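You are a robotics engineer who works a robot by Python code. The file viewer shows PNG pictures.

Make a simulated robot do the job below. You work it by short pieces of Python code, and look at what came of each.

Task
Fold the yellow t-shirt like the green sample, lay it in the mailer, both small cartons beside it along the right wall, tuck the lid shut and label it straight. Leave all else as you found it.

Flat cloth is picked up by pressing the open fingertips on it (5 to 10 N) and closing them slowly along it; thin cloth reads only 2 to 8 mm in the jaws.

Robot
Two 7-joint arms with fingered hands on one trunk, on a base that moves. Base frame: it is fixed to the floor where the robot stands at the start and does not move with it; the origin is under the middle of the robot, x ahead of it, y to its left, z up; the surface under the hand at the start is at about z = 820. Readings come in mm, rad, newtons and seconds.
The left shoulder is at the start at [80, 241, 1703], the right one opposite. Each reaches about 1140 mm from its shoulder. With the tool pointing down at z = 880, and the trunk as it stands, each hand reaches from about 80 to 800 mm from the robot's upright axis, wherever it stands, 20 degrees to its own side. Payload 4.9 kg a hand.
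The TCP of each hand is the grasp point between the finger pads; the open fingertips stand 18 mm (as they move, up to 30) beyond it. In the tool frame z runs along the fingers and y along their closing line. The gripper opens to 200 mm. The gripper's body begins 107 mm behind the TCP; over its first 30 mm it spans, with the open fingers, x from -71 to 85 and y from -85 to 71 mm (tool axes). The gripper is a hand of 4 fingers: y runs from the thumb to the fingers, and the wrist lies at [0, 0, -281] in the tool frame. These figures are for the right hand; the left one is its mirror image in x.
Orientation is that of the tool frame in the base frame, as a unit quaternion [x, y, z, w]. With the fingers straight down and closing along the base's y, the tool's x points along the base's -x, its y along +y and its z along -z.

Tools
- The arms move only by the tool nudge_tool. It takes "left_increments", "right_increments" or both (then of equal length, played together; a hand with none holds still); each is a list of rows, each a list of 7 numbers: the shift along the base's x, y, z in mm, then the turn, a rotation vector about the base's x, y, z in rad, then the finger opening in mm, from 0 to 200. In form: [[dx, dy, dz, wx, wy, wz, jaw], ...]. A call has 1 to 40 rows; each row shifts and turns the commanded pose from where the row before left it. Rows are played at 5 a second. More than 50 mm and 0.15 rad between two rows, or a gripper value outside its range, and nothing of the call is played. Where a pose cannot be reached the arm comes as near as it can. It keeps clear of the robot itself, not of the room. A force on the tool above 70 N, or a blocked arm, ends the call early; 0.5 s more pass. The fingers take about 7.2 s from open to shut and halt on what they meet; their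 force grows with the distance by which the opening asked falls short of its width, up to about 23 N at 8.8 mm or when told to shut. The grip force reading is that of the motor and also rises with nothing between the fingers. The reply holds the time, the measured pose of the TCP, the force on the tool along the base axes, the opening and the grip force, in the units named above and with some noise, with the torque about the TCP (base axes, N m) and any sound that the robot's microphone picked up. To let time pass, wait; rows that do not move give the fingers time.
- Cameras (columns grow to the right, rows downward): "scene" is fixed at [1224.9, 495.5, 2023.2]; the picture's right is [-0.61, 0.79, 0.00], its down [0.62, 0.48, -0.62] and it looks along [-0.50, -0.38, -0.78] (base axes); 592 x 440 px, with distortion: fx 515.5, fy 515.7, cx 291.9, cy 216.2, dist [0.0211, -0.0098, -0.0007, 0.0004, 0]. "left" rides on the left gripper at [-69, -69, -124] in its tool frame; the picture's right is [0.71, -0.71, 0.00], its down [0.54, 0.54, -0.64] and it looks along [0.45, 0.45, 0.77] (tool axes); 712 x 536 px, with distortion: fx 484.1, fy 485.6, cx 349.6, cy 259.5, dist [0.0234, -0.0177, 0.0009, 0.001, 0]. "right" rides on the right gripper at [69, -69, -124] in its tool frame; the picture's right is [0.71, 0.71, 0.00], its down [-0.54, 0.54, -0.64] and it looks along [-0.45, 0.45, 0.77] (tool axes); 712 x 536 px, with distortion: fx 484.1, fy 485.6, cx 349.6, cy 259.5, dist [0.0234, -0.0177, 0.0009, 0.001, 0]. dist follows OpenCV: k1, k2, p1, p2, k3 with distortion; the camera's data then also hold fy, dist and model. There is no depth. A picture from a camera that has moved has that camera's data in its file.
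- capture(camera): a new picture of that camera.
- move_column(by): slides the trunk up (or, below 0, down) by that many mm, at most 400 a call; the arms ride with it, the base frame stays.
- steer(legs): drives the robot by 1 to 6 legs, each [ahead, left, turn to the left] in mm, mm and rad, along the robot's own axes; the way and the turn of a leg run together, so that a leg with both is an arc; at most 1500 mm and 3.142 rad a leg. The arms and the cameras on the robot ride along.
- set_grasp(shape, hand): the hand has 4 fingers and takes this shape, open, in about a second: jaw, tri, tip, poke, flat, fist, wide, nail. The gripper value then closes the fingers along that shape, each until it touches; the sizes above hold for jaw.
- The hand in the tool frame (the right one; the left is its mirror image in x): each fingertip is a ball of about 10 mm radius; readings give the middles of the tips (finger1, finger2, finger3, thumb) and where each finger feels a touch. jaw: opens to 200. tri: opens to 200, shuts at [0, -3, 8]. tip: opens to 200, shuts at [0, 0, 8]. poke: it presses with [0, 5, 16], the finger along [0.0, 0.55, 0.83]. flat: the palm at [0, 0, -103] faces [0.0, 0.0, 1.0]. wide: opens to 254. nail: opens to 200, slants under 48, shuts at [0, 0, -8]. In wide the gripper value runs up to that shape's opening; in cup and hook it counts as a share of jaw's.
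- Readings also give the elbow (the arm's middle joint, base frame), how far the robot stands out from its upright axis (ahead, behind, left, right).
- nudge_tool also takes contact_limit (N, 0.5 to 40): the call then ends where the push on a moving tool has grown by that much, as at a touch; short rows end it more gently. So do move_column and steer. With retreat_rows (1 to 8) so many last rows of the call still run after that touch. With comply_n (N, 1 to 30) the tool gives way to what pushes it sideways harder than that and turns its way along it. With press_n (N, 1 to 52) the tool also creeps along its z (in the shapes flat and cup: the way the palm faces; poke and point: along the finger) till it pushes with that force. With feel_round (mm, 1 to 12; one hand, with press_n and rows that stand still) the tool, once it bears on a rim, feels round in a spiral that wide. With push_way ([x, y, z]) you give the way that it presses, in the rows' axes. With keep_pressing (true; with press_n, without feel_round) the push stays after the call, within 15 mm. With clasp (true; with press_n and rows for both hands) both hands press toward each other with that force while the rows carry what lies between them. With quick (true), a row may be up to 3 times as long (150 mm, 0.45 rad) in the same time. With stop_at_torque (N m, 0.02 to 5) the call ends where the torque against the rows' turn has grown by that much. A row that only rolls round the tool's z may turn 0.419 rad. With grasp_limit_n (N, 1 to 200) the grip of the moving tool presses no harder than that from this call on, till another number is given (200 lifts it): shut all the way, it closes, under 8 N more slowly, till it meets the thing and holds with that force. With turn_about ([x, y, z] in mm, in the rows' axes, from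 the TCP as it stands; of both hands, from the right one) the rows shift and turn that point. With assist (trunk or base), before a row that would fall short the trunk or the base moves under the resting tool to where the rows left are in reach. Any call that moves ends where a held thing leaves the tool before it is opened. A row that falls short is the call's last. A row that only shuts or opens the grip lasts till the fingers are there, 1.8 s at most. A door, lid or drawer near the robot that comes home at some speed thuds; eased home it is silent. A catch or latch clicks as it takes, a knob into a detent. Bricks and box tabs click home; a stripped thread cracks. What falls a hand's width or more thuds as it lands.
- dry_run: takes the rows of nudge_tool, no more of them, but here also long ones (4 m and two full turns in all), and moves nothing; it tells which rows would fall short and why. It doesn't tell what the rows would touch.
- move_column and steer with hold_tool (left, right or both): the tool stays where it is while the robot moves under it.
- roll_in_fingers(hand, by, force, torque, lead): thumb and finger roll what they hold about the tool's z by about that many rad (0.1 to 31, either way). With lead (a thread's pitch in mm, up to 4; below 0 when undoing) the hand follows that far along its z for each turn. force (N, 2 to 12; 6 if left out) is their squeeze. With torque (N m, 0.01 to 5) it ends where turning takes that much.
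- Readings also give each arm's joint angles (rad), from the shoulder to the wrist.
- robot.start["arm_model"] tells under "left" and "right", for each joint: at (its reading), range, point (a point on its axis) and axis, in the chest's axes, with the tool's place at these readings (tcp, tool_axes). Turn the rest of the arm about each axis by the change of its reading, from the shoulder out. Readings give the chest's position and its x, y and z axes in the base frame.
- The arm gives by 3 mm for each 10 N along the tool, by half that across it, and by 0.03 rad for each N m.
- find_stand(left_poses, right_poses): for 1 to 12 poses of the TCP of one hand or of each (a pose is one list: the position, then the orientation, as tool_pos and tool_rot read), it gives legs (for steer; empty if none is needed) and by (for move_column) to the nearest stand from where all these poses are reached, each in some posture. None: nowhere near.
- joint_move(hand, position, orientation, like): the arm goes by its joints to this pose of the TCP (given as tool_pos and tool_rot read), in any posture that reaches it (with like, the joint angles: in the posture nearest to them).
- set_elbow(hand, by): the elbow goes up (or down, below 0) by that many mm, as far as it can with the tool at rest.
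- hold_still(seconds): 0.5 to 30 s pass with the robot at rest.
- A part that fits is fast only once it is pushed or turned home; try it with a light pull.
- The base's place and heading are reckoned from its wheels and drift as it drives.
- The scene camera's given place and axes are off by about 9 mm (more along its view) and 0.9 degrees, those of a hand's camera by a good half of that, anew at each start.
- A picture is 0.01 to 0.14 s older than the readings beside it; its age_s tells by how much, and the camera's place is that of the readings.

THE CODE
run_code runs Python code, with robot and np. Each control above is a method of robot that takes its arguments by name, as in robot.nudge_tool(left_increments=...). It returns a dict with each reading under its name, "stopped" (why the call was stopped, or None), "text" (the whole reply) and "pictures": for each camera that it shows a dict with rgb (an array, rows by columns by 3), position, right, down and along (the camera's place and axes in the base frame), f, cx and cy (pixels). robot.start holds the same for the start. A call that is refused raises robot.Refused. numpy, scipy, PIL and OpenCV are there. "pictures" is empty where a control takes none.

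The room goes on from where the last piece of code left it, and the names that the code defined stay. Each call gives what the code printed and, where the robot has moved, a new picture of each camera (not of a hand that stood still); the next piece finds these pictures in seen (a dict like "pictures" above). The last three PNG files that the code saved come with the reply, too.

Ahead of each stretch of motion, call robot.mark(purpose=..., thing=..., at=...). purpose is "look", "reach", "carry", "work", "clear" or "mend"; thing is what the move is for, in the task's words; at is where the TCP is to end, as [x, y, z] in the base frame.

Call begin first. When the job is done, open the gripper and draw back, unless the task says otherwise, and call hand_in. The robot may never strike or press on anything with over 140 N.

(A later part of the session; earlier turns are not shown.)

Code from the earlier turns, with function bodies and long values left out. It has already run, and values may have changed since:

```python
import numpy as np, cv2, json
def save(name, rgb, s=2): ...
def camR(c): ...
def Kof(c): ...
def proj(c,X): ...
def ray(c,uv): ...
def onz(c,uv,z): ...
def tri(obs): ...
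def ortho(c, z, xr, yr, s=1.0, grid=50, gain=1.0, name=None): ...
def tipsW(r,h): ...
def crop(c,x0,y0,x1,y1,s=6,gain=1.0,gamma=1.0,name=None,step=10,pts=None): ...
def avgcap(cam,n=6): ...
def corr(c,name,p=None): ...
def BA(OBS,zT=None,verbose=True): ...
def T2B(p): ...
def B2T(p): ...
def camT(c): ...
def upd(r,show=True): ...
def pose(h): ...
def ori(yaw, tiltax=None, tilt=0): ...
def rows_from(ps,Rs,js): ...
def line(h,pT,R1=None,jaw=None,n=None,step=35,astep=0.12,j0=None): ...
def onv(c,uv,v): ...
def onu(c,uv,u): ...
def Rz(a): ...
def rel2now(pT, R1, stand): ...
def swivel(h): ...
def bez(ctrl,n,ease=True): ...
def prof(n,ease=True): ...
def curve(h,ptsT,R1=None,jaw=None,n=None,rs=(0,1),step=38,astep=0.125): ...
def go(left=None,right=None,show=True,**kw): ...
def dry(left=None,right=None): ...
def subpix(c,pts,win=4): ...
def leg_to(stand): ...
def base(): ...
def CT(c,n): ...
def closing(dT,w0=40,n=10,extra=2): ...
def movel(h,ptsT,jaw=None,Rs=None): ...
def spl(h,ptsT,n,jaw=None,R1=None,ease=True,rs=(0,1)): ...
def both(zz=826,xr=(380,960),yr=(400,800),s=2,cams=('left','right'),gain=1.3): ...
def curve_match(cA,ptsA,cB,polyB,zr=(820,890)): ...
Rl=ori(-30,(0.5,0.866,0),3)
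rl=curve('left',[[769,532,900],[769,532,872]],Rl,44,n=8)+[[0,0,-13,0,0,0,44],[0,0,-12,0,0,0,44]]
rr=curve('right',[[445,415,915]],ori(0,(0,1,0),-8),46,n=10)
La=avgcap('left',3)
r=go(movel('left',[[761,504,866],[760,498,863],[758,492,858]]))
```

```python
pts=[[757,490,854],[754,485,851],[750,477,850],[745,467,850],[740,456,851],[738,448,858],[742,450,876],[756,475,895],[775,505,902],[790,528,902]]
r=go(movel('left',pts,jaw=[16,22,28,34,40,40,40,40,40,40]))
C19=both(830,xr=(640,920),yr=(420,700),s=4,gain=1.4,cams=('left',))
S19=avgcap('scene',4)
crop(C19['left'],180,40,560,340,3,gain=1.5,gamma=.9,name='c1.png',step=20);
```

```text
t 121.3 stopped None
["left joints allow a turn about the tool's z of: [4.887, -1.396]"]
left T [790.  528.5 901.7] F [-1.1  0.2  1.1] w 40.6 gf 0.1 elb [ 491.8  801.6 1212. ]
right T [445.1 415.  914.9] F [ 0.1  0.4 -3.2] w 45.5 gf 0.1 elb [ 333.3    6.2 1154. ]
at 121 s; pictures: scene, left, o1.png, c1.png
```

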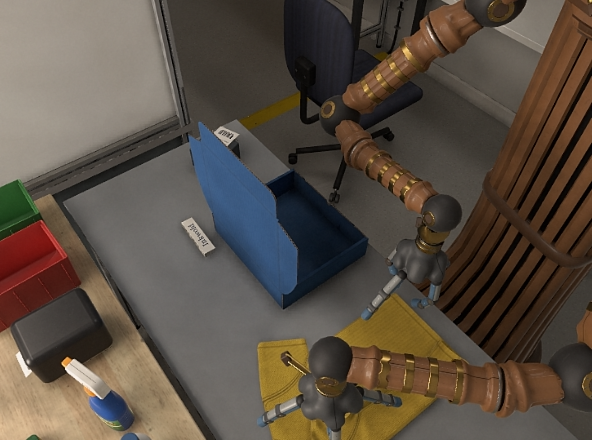

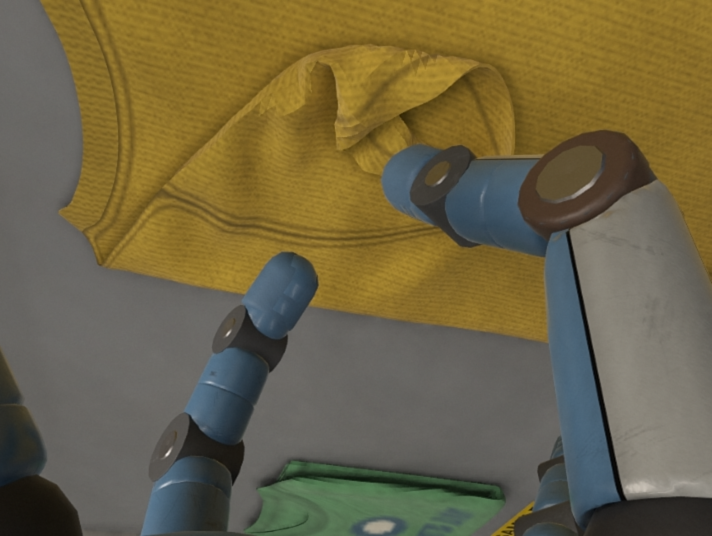

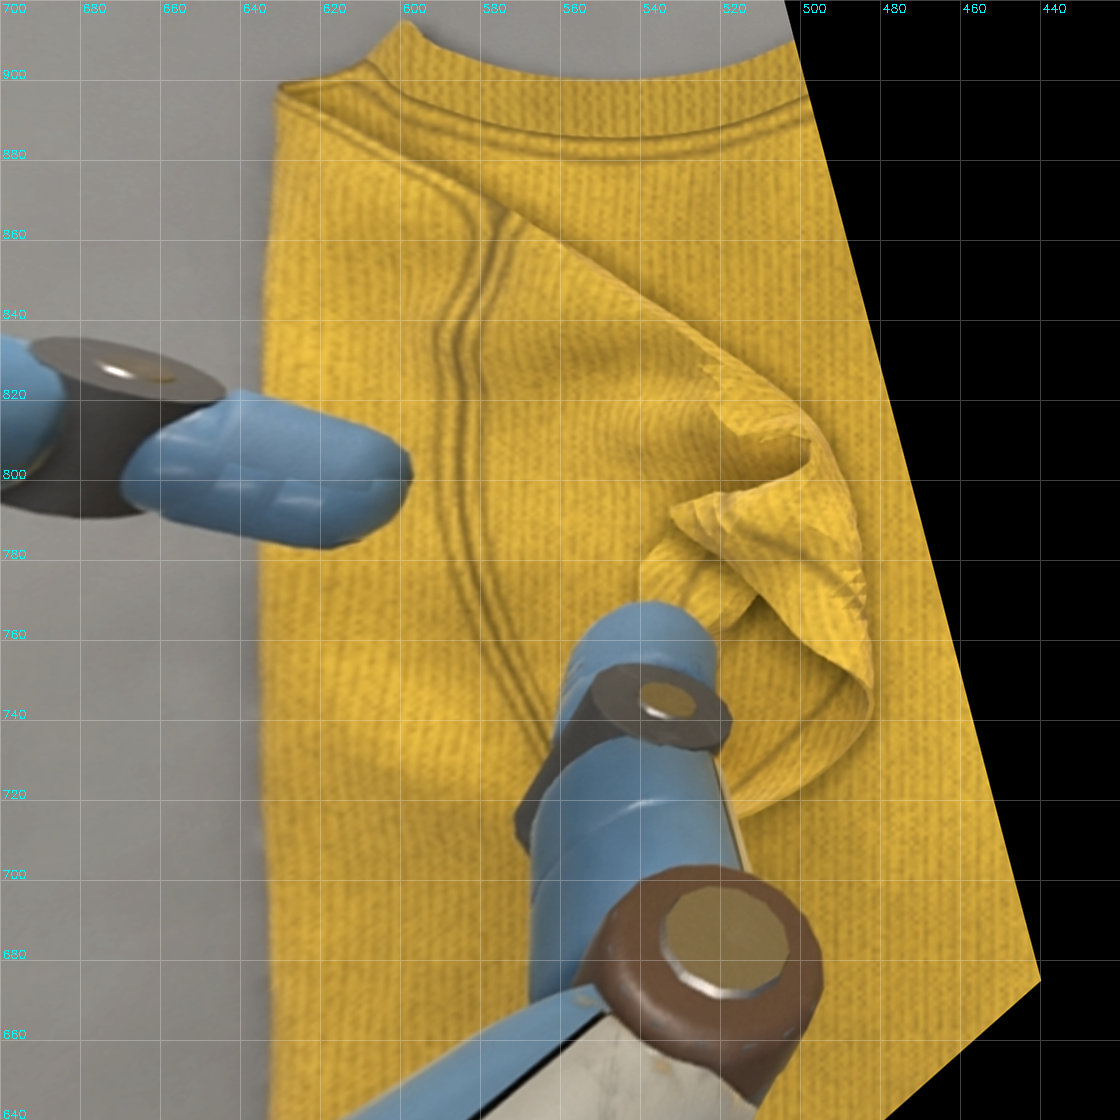

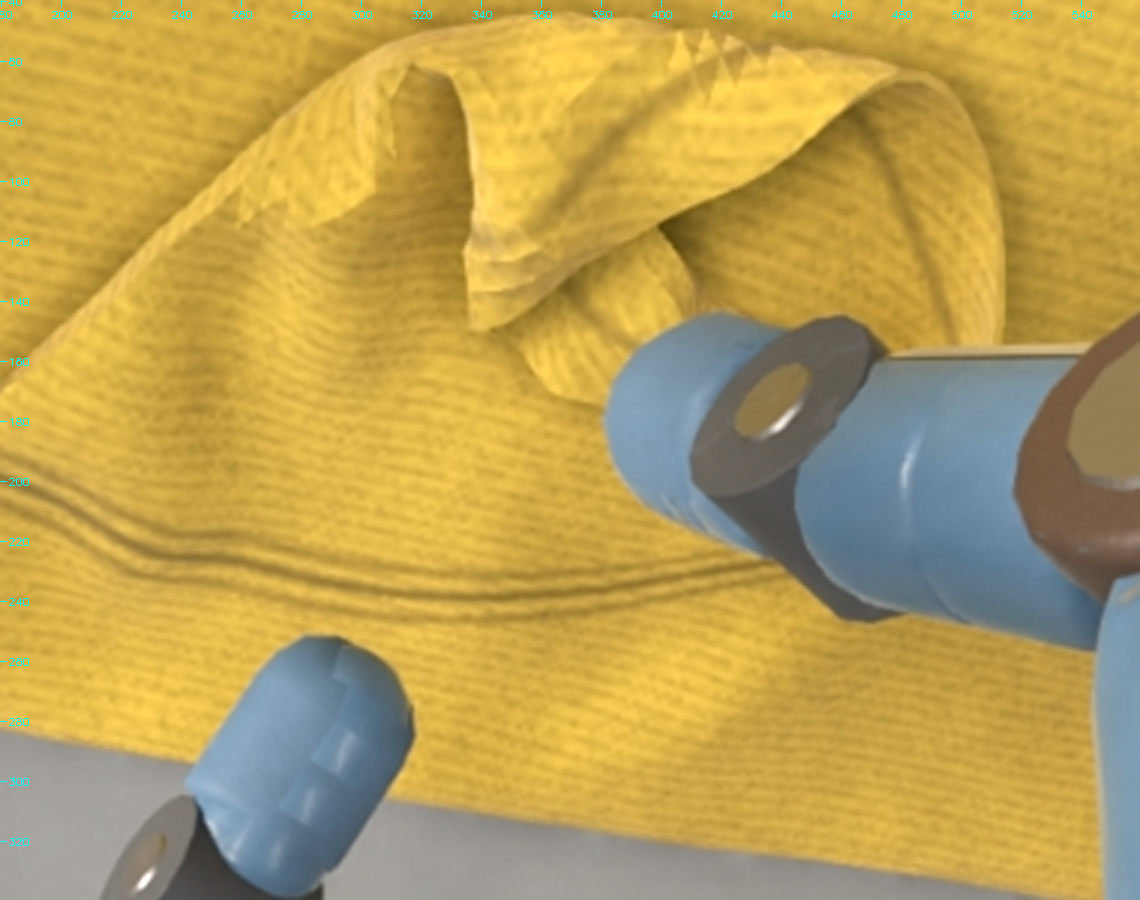

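```python
robot.mark(purpose='reach',thing='yellow t-shirt, right sleeve',at=T2B([797,312,841]).tolist())
rl=curve('left',[[805,420,915],[803,335,915]],ori(6),42,n=10)
rr=curve('right',[[450,385,925]],ori(0,(0,1,0),-6),46,n=10)
dry(rl,rr)
r=go(rl,rr)
C20=both(824,xr=(390,940),yr=(230,680),s=1.9,gain=1.3)
S20=avgcap('scene',4)
ortho(CT(S20,'scene'),824,(390,940),(230,680),1.9,gain=1.2,grid=20,name='o2.png');
```

```text
every row is in reach
left fingertips at the last pose, as now bent (base frame): [[1005.0, 112.0, 928.0], [864.0, 161.0, 907.0], [715.0, 152.0, 928.0], [856.0, 102.0, 907.0]]
right fingertips at the last pose, as now bent (base frame): [[386.0, 301.0, 922.0], [537.0, 297.0, 917.0], [668.0, 231.0, 953.0], [522.0, 234.0, 917.0]]
t 124.5 stopped None
["left joints allow a turn about the tool's z of: [5.76, -0.524]", "right joints allow a turn about the tool's z of: [3.84, -3.665]"]
left T [803.2 333.3 915.3] F [-1.9  0.7 -1.3] w 43.4 gf 0.0 elb [ 528.1  646.8 1224. ]
right T [449.  385.1 924.6] F [-1.5 -0.8 -2.1] w 45.5 gf 0.0 elb [ 327.6  -16.8 1164. ]
at 124 s; pictures: scene, right, left, o1.png, o2.png
```

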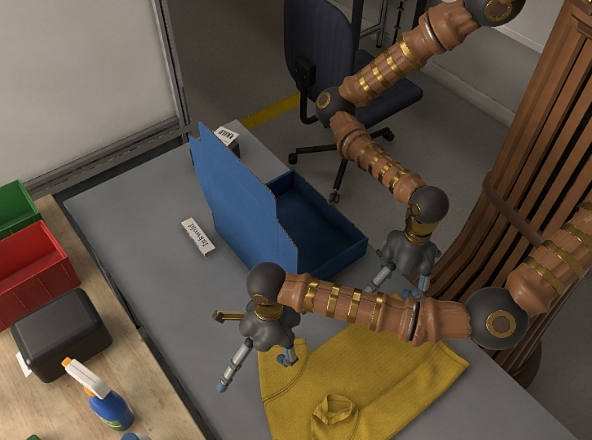

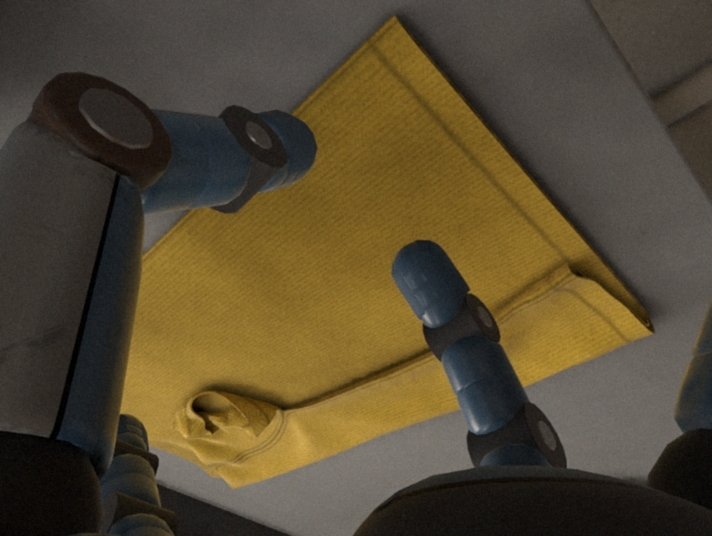

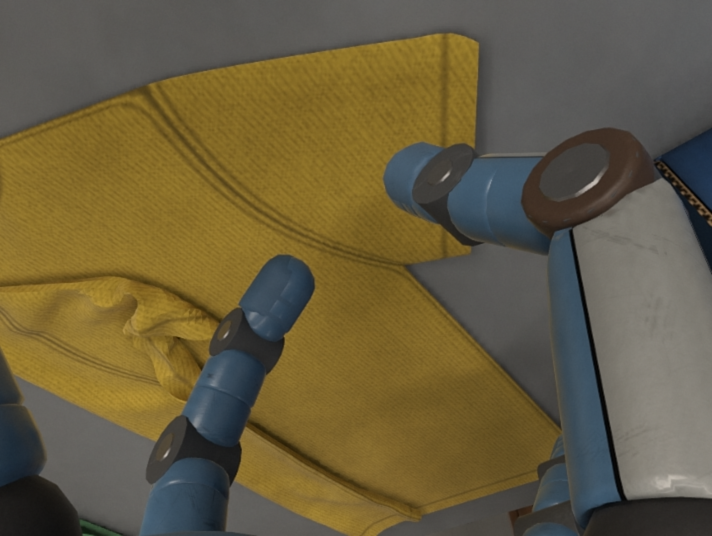

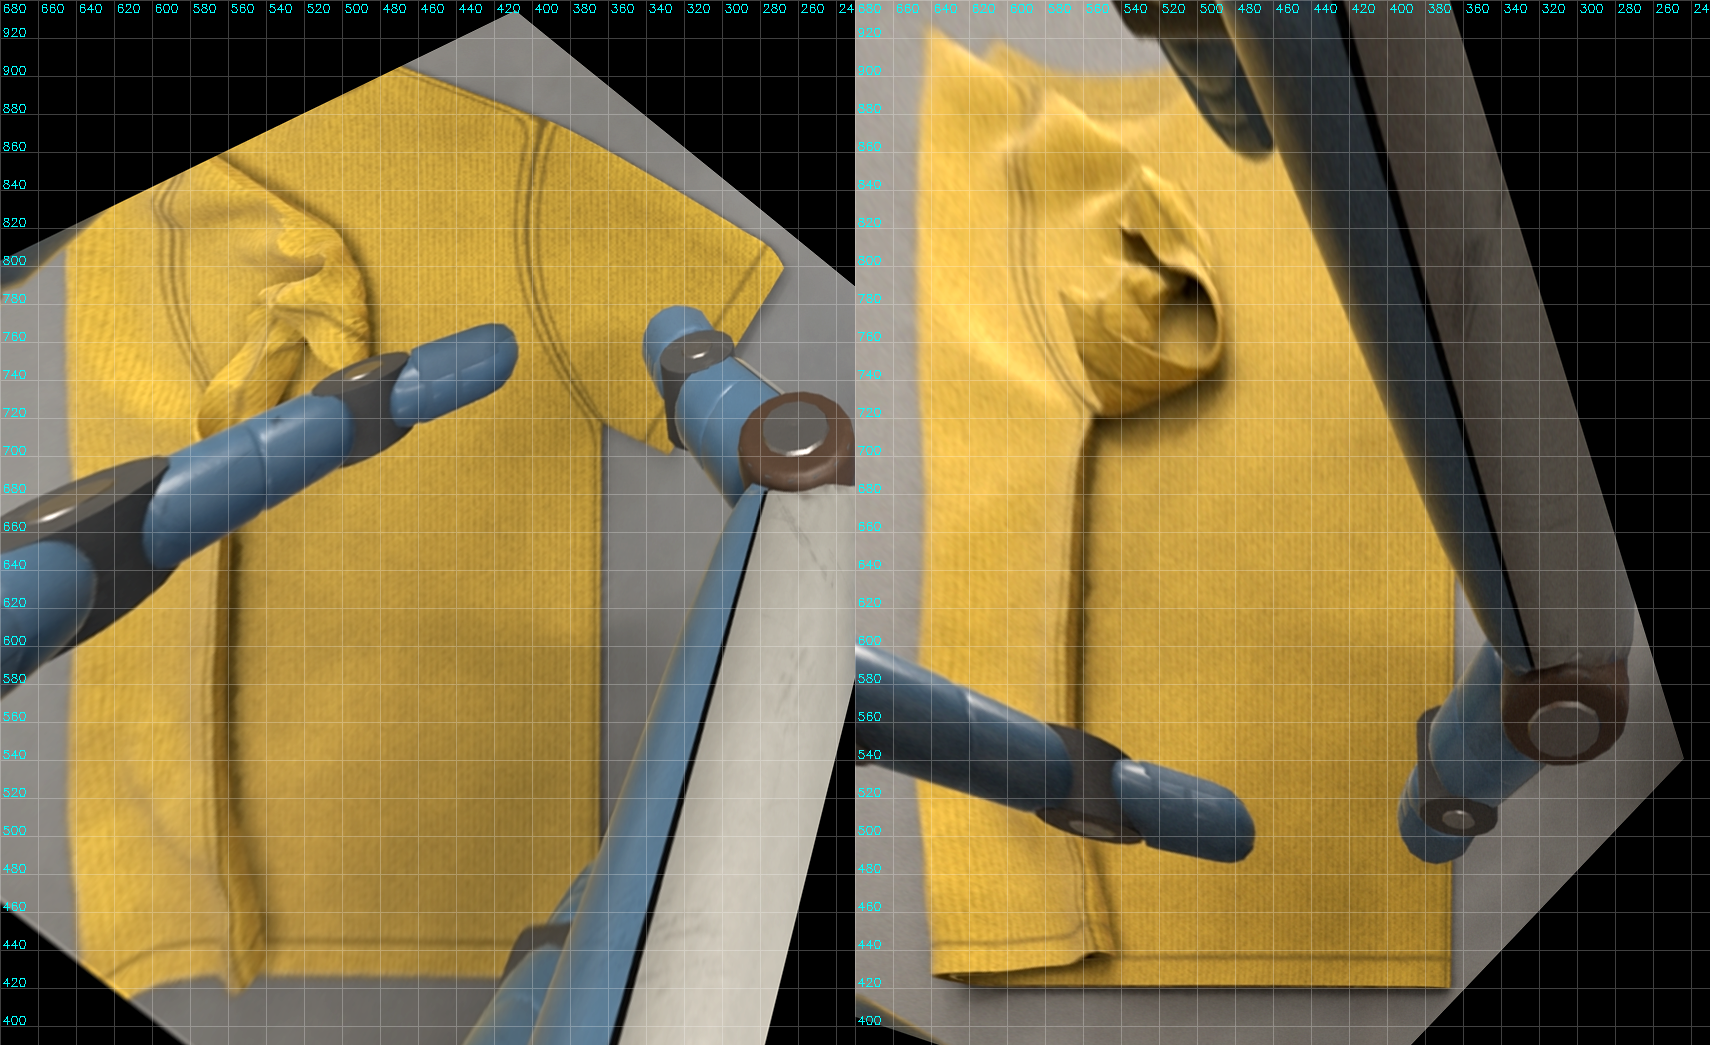

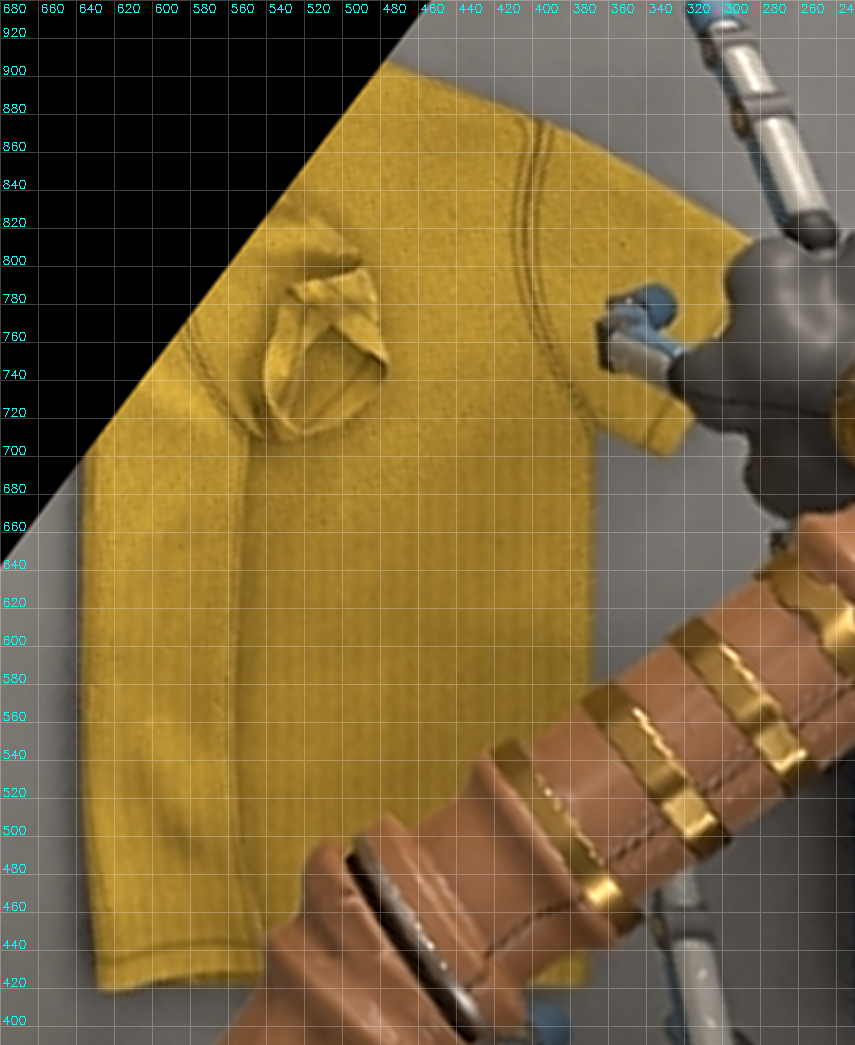

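```python
r=go(curve('left',[[794,309,880],[794,309,850]],ori(6),42,n=5),show=False)
r=go([[0,0,0,0,0,0,42]]*5,press_n=7)
La=robot.capture(camera='left')['pictures']['left']
robot.mark(purpose='work',thing='yellow t-shirt, pinch the right sleeve',at=T2B([792,328,840]).tolist())
r=go(closing([-2,19,0],w0=42,n=10),press_n=7,grasp_limit_n=14); print(r['left_fingertips'])
save('c1.png',np.clip(La['rgb']*1.2,0,255),1.0)
```

```text
t 127.3 stopped None
["left joints allow a turn about the tool's z of: [5.585, -0.524]"]
left T [794.3 309.1 840.6] F [-1.   0.8  0.9] w 43.4 gf 0.1 elb [ 514.4  610.5 1209. ]
right T [449.1 384.9 924.6] F [-1.7 -0.9 -1.9] w 45.5 gf 0.0 elb [ 327.6  -16.8 1164. ]
t 130.0 stopped None
["left joints allow a turn about the tool's z of: [5.585, -0.524]"]
left T [793.8 328.  835.8] F [-1.8 -0.5  7.6] w 10.9 gf 13.9 elb [ 510.1  627.9 1200. ]
right T [449.1 384.9 924.5] F [-1.8 -0.9 -1.9] w 45.5 gf 0.1 elb [ 327.6  -16.8 1164. ]
[[-116.1, 0.0, 6.1], [-0.6, 6.9, 3.1], [114.6, -0.4, 6.4], [0.2, -8.1, 4.2]]
at 130 s; pictures: scene, left, c1.png
```

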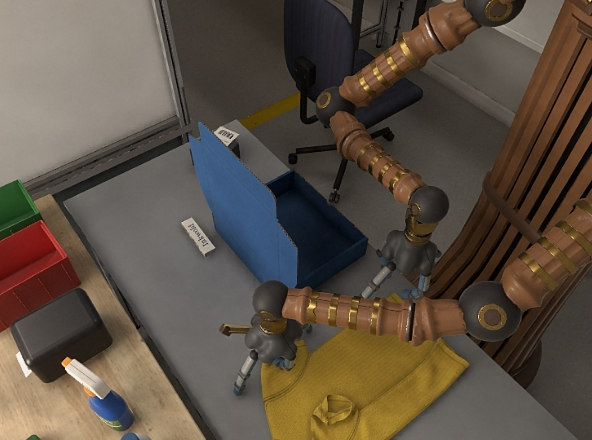

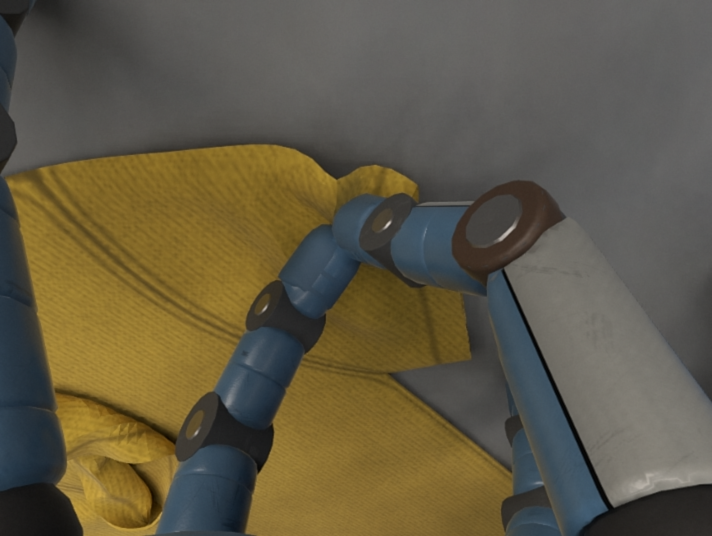

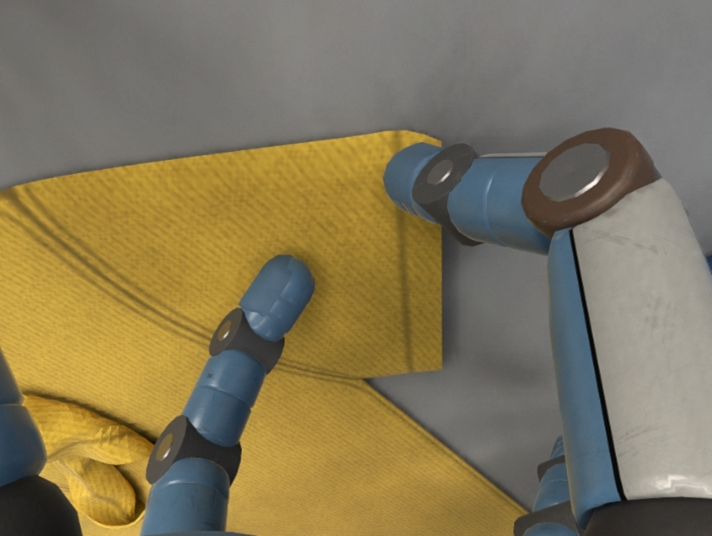

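```python
robot.mark(purpose='work',thing='yellow t-shirt, fold the right side in',at=T2B([795,560,856]).tolist())
r=go(movel('left',[[794,329,841],[794,331,848],[794,335,857],[794,341,868]])); print(r['left_fingertips'])
```

```text
t 131.1 stopped stopped in row 4 (left hand): the held thing left the tool; the commanded pose is now the measured one
["left joints allow a turn about the tool's z of: [5.76, -0.524]", 'stopped in row 4 (left hand): the held thing left the tool; the commanded pose is now the measured one']
left T [792.4 340.5 862.7] F [-1.8  1.  -0.2] w 0.3 gf 1.6 elb [ 510.4  647.6 1199. ]
right T [449.1 385.3 924.7] F [-1.7 -0.8 -1.9] w 45.5 gf 0.0 elb [ 327.6  -16.8 1164. ]
[[-141.1, -0.5, -8.5], [-0.2, 10.2, 7.7], [142.1, 0.0, -8.6], [0.3, -10.4, 7.9]]
at 131 s; pictures: scene, left
```

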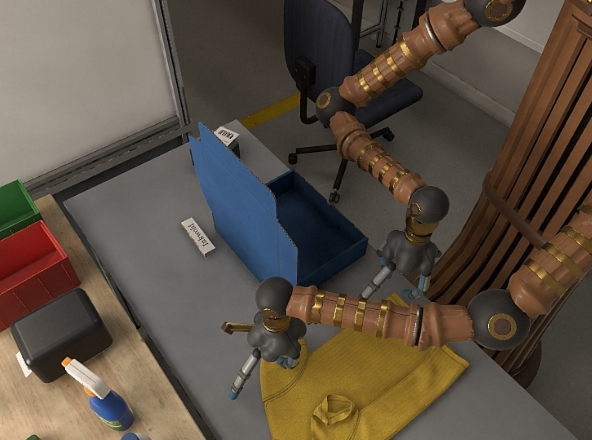

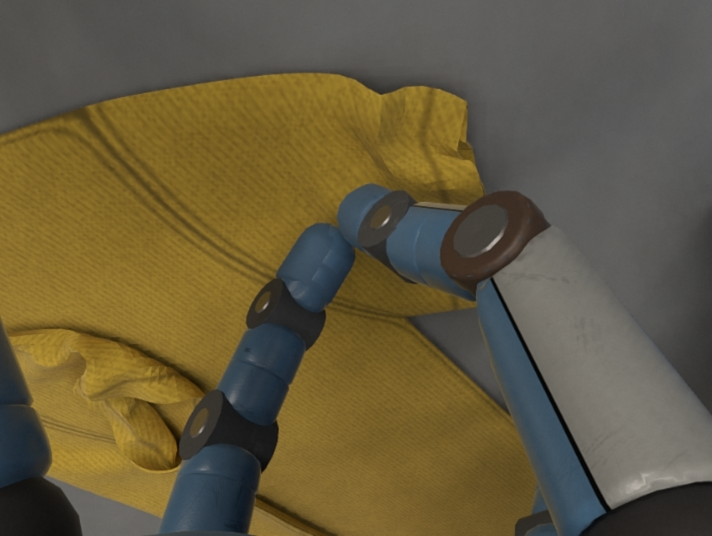

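```python
C21=both(825,xr=(680,900),yr=(240,440),s=4,gain=1.4,cams=('left',))
print(onz(CT(C21['left'],'left'),[(467,101),(381,94)],826))
```

```text
[[795.4 287.2 826. ]
 [815.6 308.6 826. ]]
at 131 s; pictures: o1.png
```

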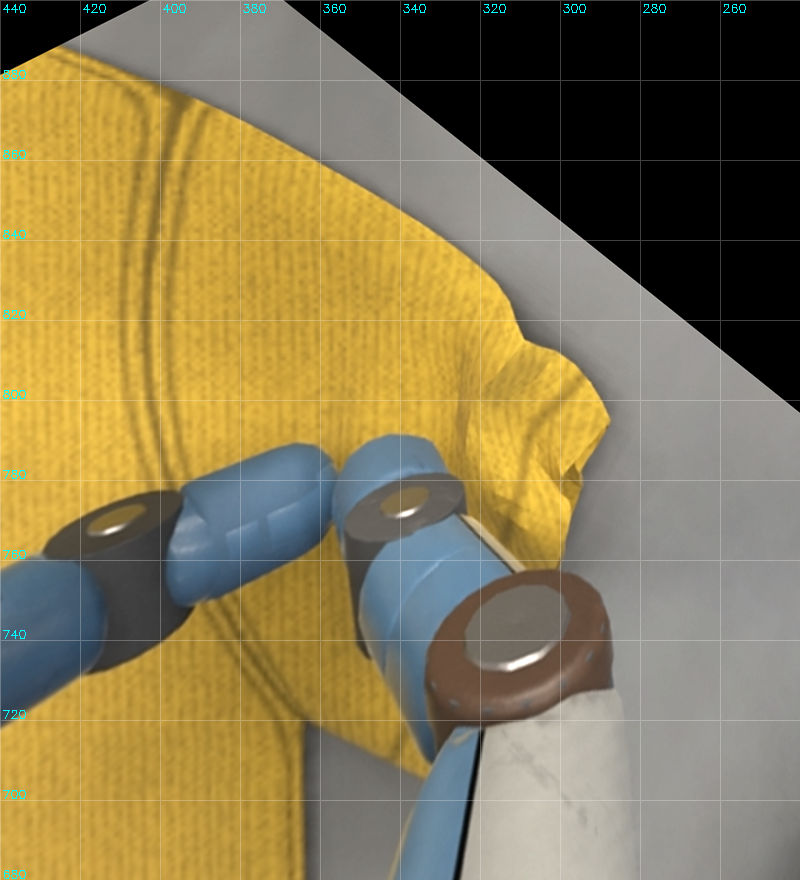

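```python
robot.mark(purpose='mend',thing='yellow t-shirt, right sleeve',at=T2B([792,334,839]).tolist())
r=go(movel('left',[[792,338,866],[792,336,866],[792,334,866],[792,334,866],[792,334,866],[792,334,864],[792,334,860],[792,334,856],[792,334,850],[792,334,844]],jaw=54),show=False,grasp_limit_n=200)
print(r['left_gripper_width'])
r=go([[0,0,0,0,0,0,54]]*6,press_n=8)
La=robot.capture(camera='left')['pictures']['left']
r=go(closing([-1,23,0],w0=54,n=13),press_n=8); print(r['left_fingertips'])
save('c1.png',np.clip(La['rgb']*1.2,0,255),1.0)
```

```text
54.6
t 135.4 stopped None
["left joints allow a turn about the tool's z of: [5.585, -0.524]"]
left T [792.5 334.9 839.5] F [-3.   2.8  9.4] w 54.6 gf 0.0 elb [ 506.7  633.3 1195.1]
right T [448.9 385.1 924.6] F [-1.7 -0.9 -2. ] w 45.5 gf 0.1 elb [ 327.6  -16.8 1164. ]
t 138.9 stopped None
["left joints allow a turn about the tool's z of: [5.585, -0.524]"]
left T [792.  356.8 835.3] F [-0.4 -1.2  8.6] w 16.9 gf 22.9 elb [ 500.9  652.4 1187. ]
right T [448.9 384.9 924.7] F [-2.1  0.1 -1.8] w 45.5 gf 0.0 elb [ 327.6  -16.8 1164. ]
[[-116.2, 0.5, 6.5], [0.8, 11.0, 3.0], [116.2, 0.0, 6.7], [0.1, -7.4, 3.5]]
at 139 s; pictures: scene, left, c1.png
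```

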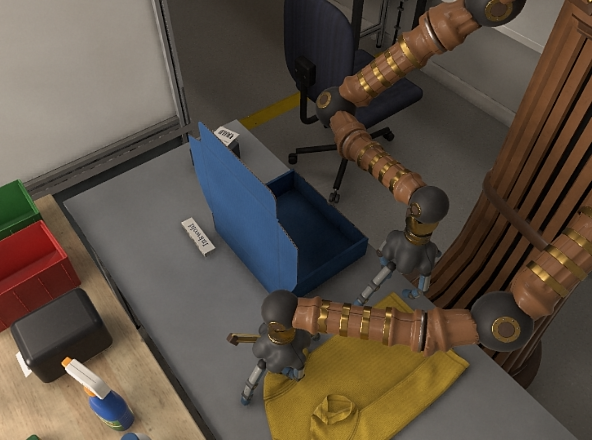

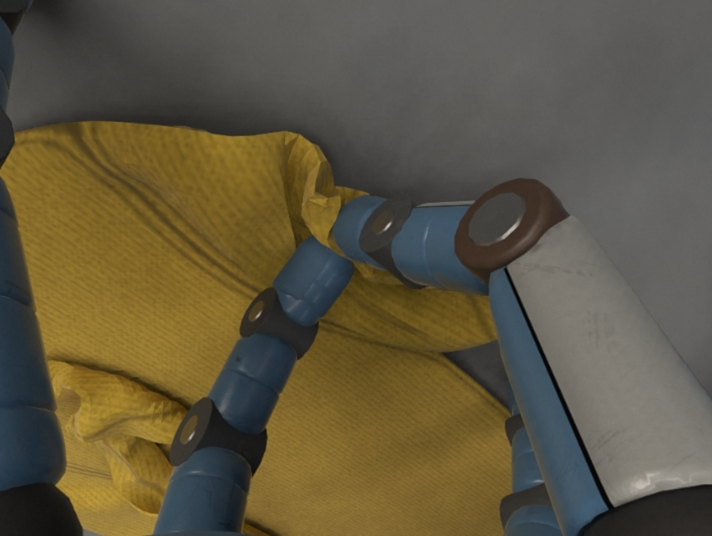

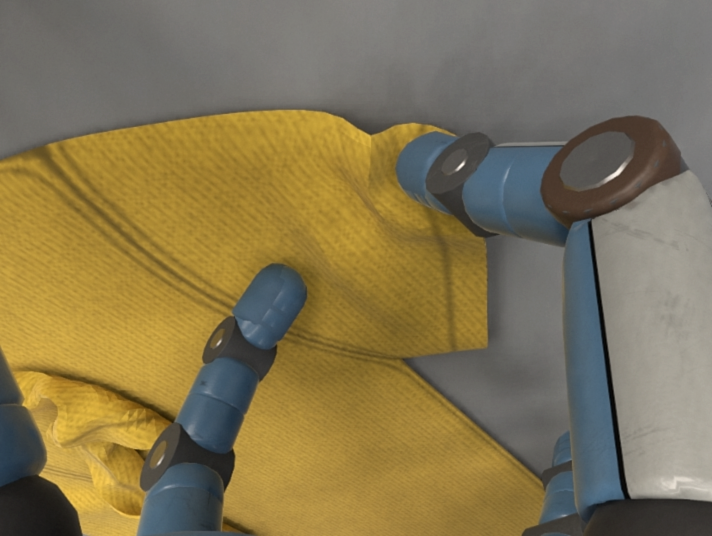

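```python
robot.mark(purpose='work',thing='yellow t-shirt, fold the right side in',at=T2B([792,530,856]).tolist())
r=go(spl('left',[[792,360,855],[792,378,885],[792,410,908],[792,440,915]],12)); print(r['left_fingertips'])
R22=avgcap('right',3); save('c1.png',np.clip(R22['rgb']*1.7,0,255),1.6)
```

```text
t 141.8 stopped None
["left joints allow a turn about the tool's z of: [5.76, -0.698]"]
left T [791.4 441.  911.9] F [-1.3  0.7  0.8] w 15.6 gf 23.5 elb [ 489.2  733.  1182. ]
right T [449.3 385.4 924.6] F [-2.8  0.3 -0.7] w 45.5 gf 0.1 elb [ 327.6  -16.8 1164. ]
[[-116.2, 0.5, 6.5], [0.8, 11.0, 3.0], [115.1, 0.4, 5.9], [0.4, -8.2, 4.6]]
at 142 s; pictures: scene, left, c1.png
```

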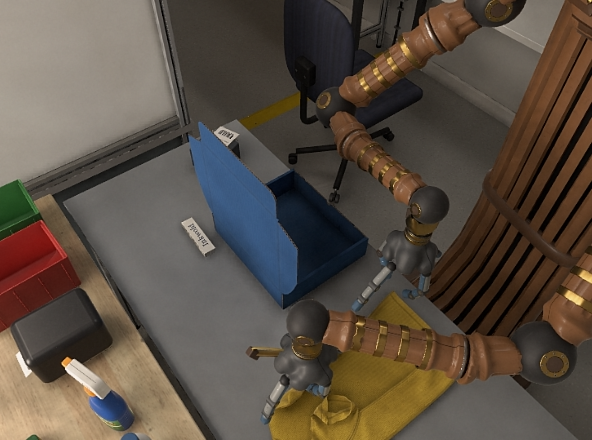

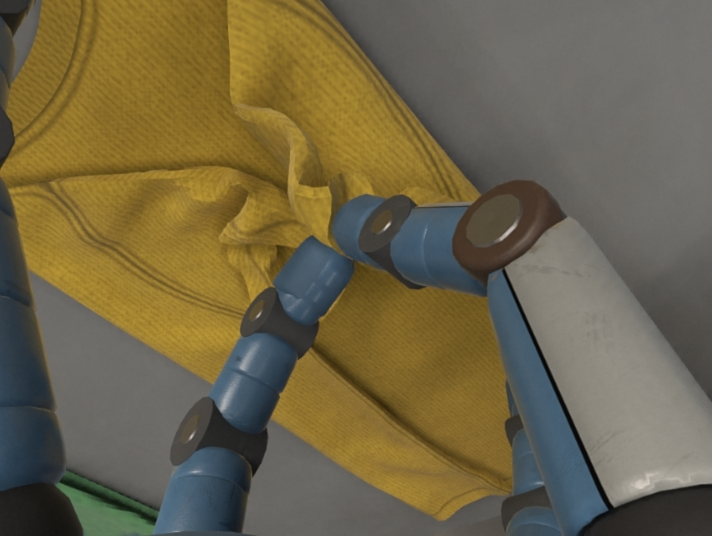

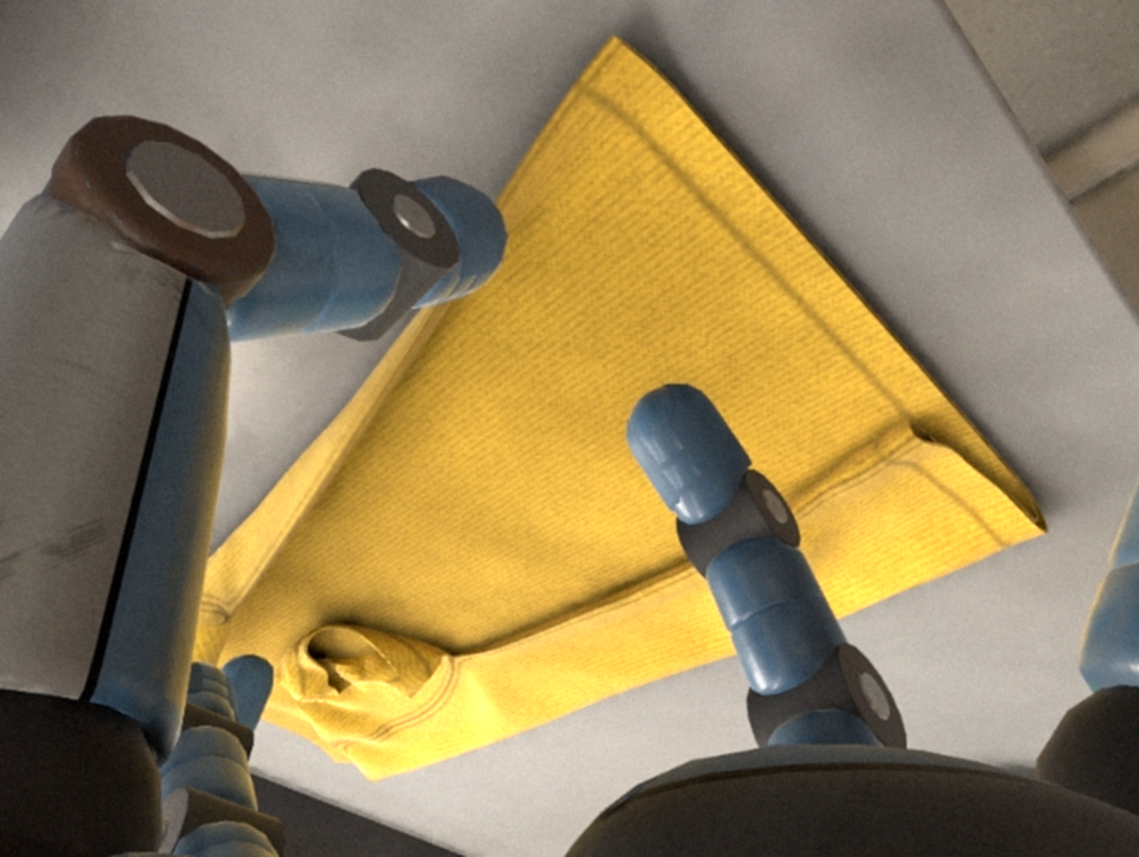

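```python
r=go(spl('left',[[792,475,910],[792,505,897]],7))
C23=both(826,xr=(390,940),yr=(330,680),s=2.2,gain=1.4)
S23=avgcap('scene',4)
save('c1.png',np.clip(C23['right']['rgb']*1.7,0,255),1.6)
crop(S23,270,270,480,440,6,gain=1.4,name='c2.png');
```

```text
t 146.4 stopped None
["left joints allow a turn about the tool's z of: [5.585, -0.698]"]
left T [792.  505.4 896.5] F [-0.7  0.2  1.1] w 15.6 gf 22.8 elb [ 466.3  771.6 1170. ]
right T [449.3 385.6 924.6] F [-2.8  0.3 -0.7] w 45.5 gf 0.2 elb [ 327.6  -16.8 1164. ]
at 147 s; pictures: scene, left, o1.png, c1.png, c2.png
```

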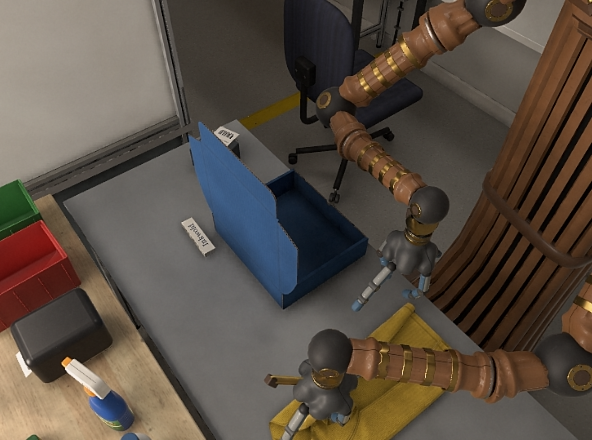

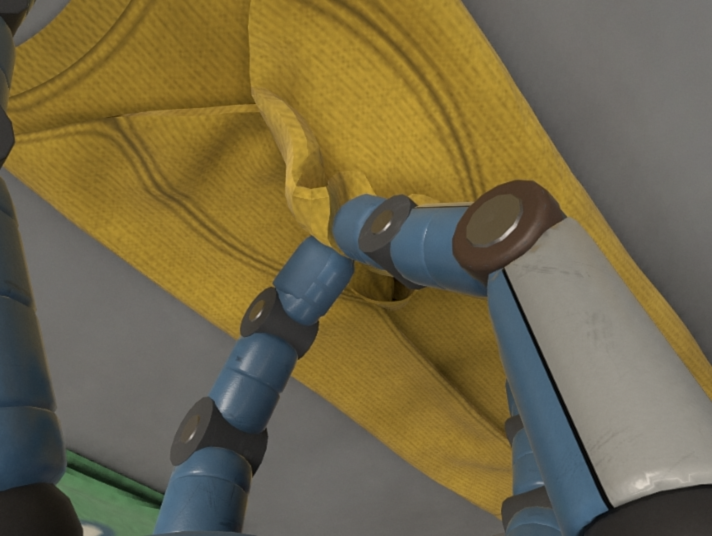

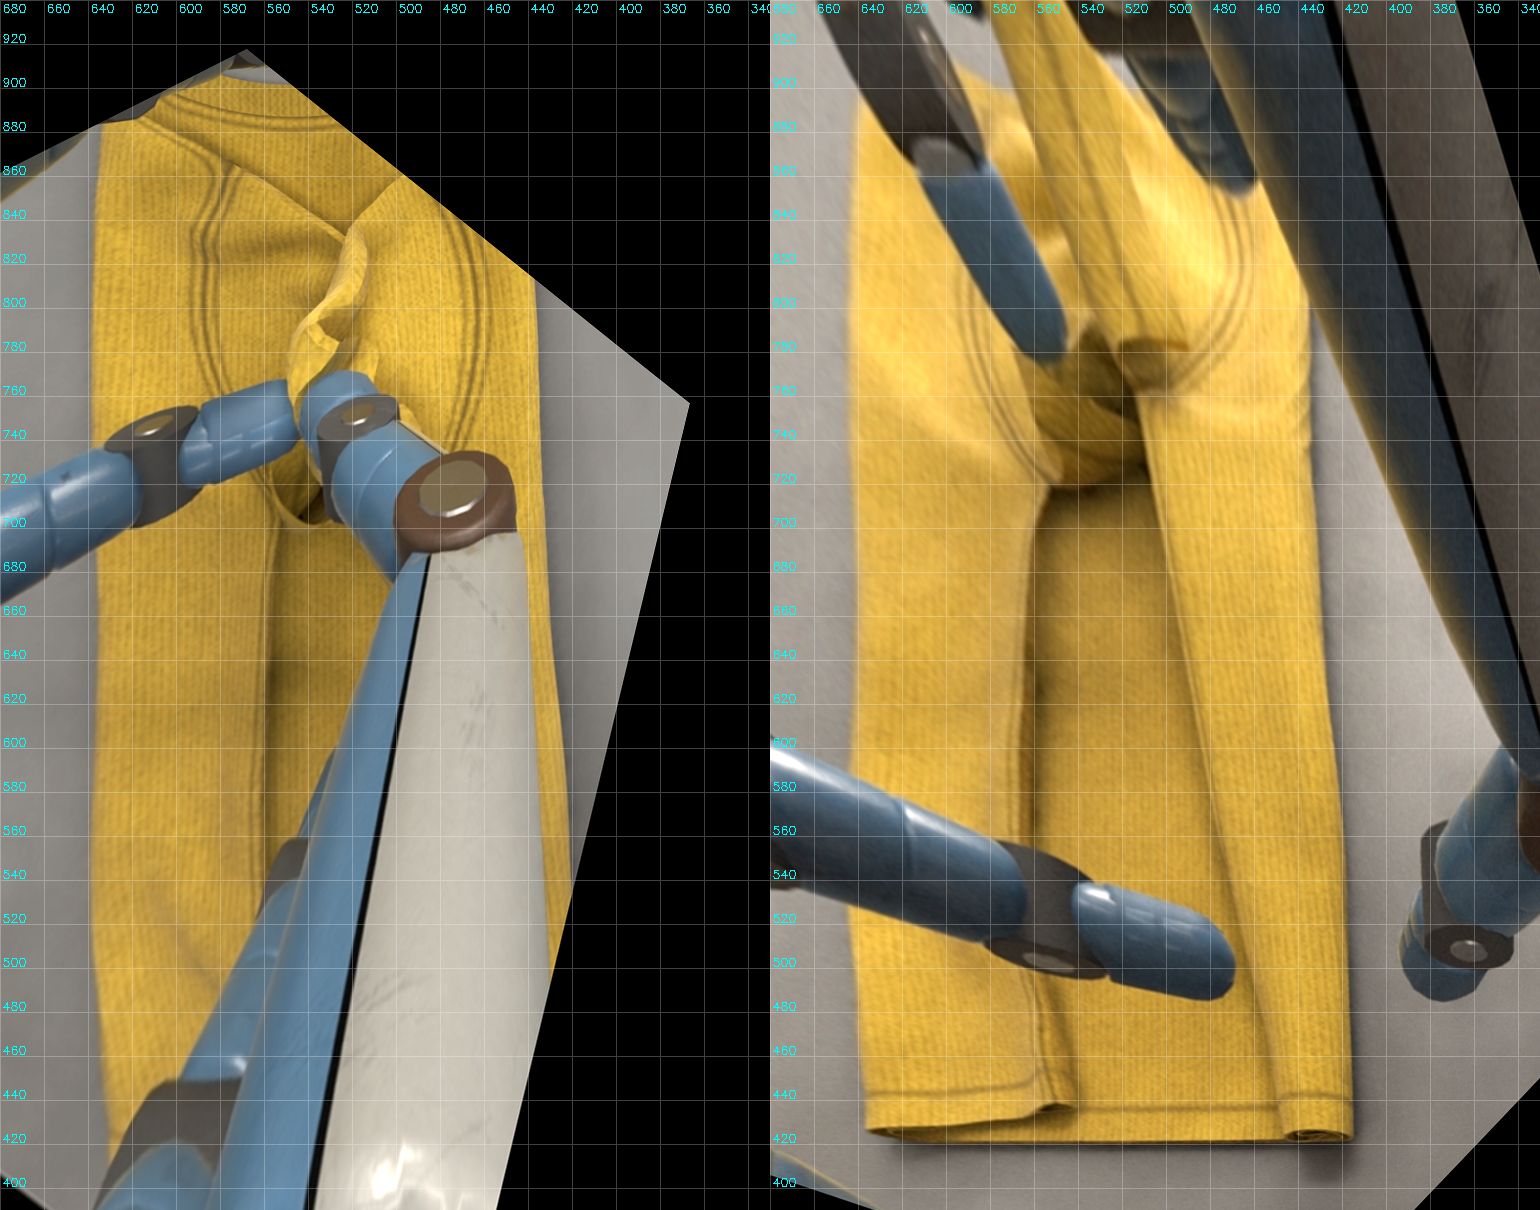

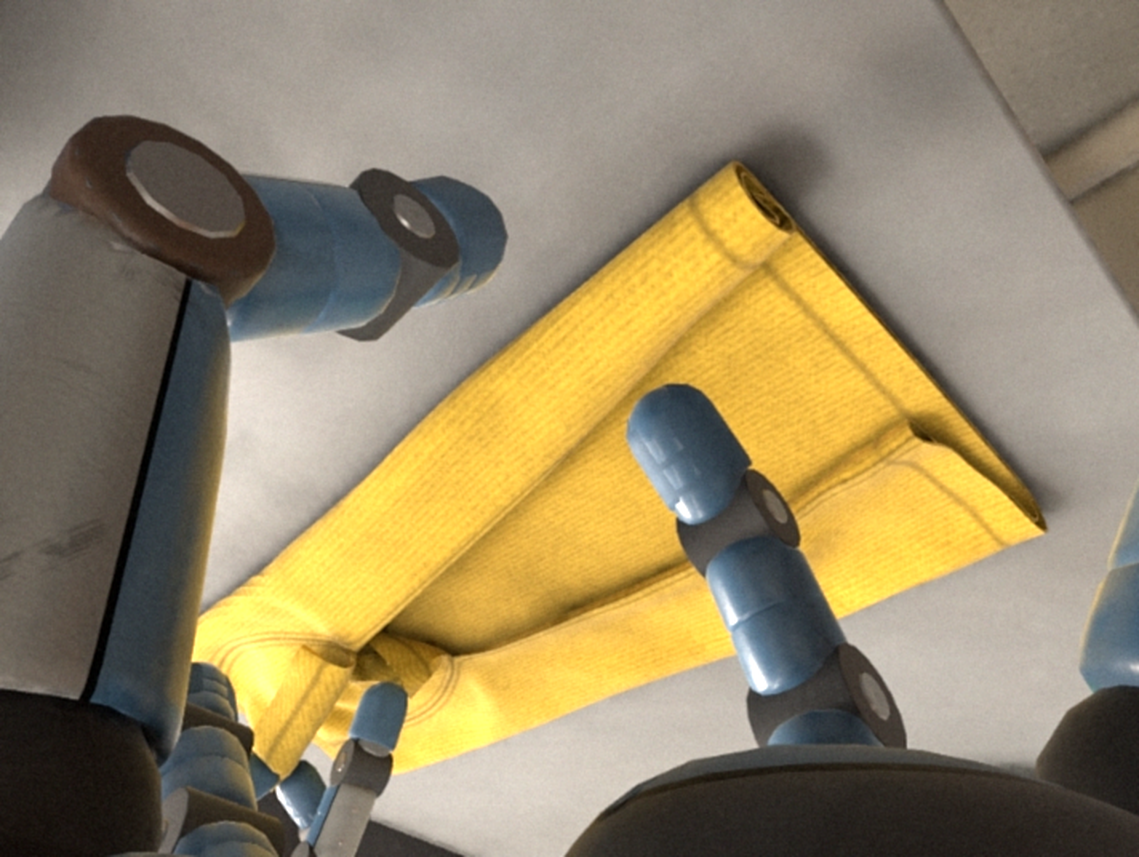

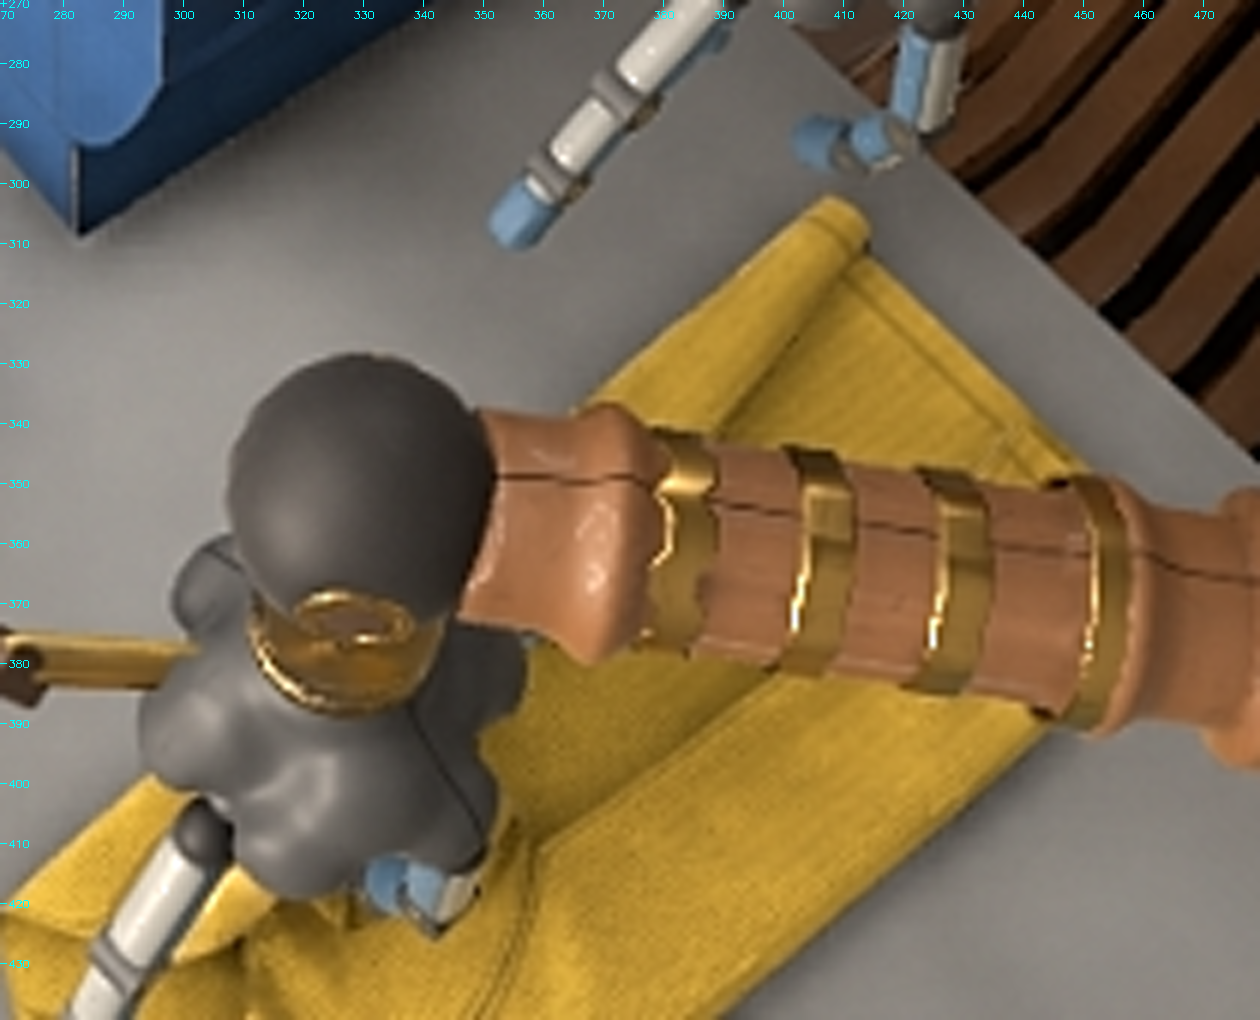

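```python
Rc3,Sc3,Lc3=CT(C23['right'],'right'),CT(S23,'scene'),CT(C23['left'],'left')
Sd=dict(Sc3); 
print('ref hem',onz(Rc3,[(652,330)],826),onz(Sc3,[(469,365)],826))
print(curve_match(Sc3,[(392,339),(397,332),(403,324),(409,316),(413.5,310)],Rc3,[(240,397),(300,338),(350,288),(400,236),(440,197),(478,167),(495,143)],zr=(815,880)))
crop(C23['right'],400,80,540,220,8,gain=1.9,name='c1.png');
crop(C23['right'],150,200,440,490,4,gain=1.9,name='c2.png',step=20);
```

```text
ref hem [[426.  633.2 826. ]] [[422.7 629.9 826. ]]
[([524.6, 466.9, 827.0], 0.2), ([501.1, 460.9, 827.5], 0.4), ([473.6, 454.5, 829.0], 0.3), ([446.6, 448.6, 832.5], 0.2), ([424.4, 443.2, 832.0], 0.3)]
at 147 s; pictures: c1.png, c2.png
```

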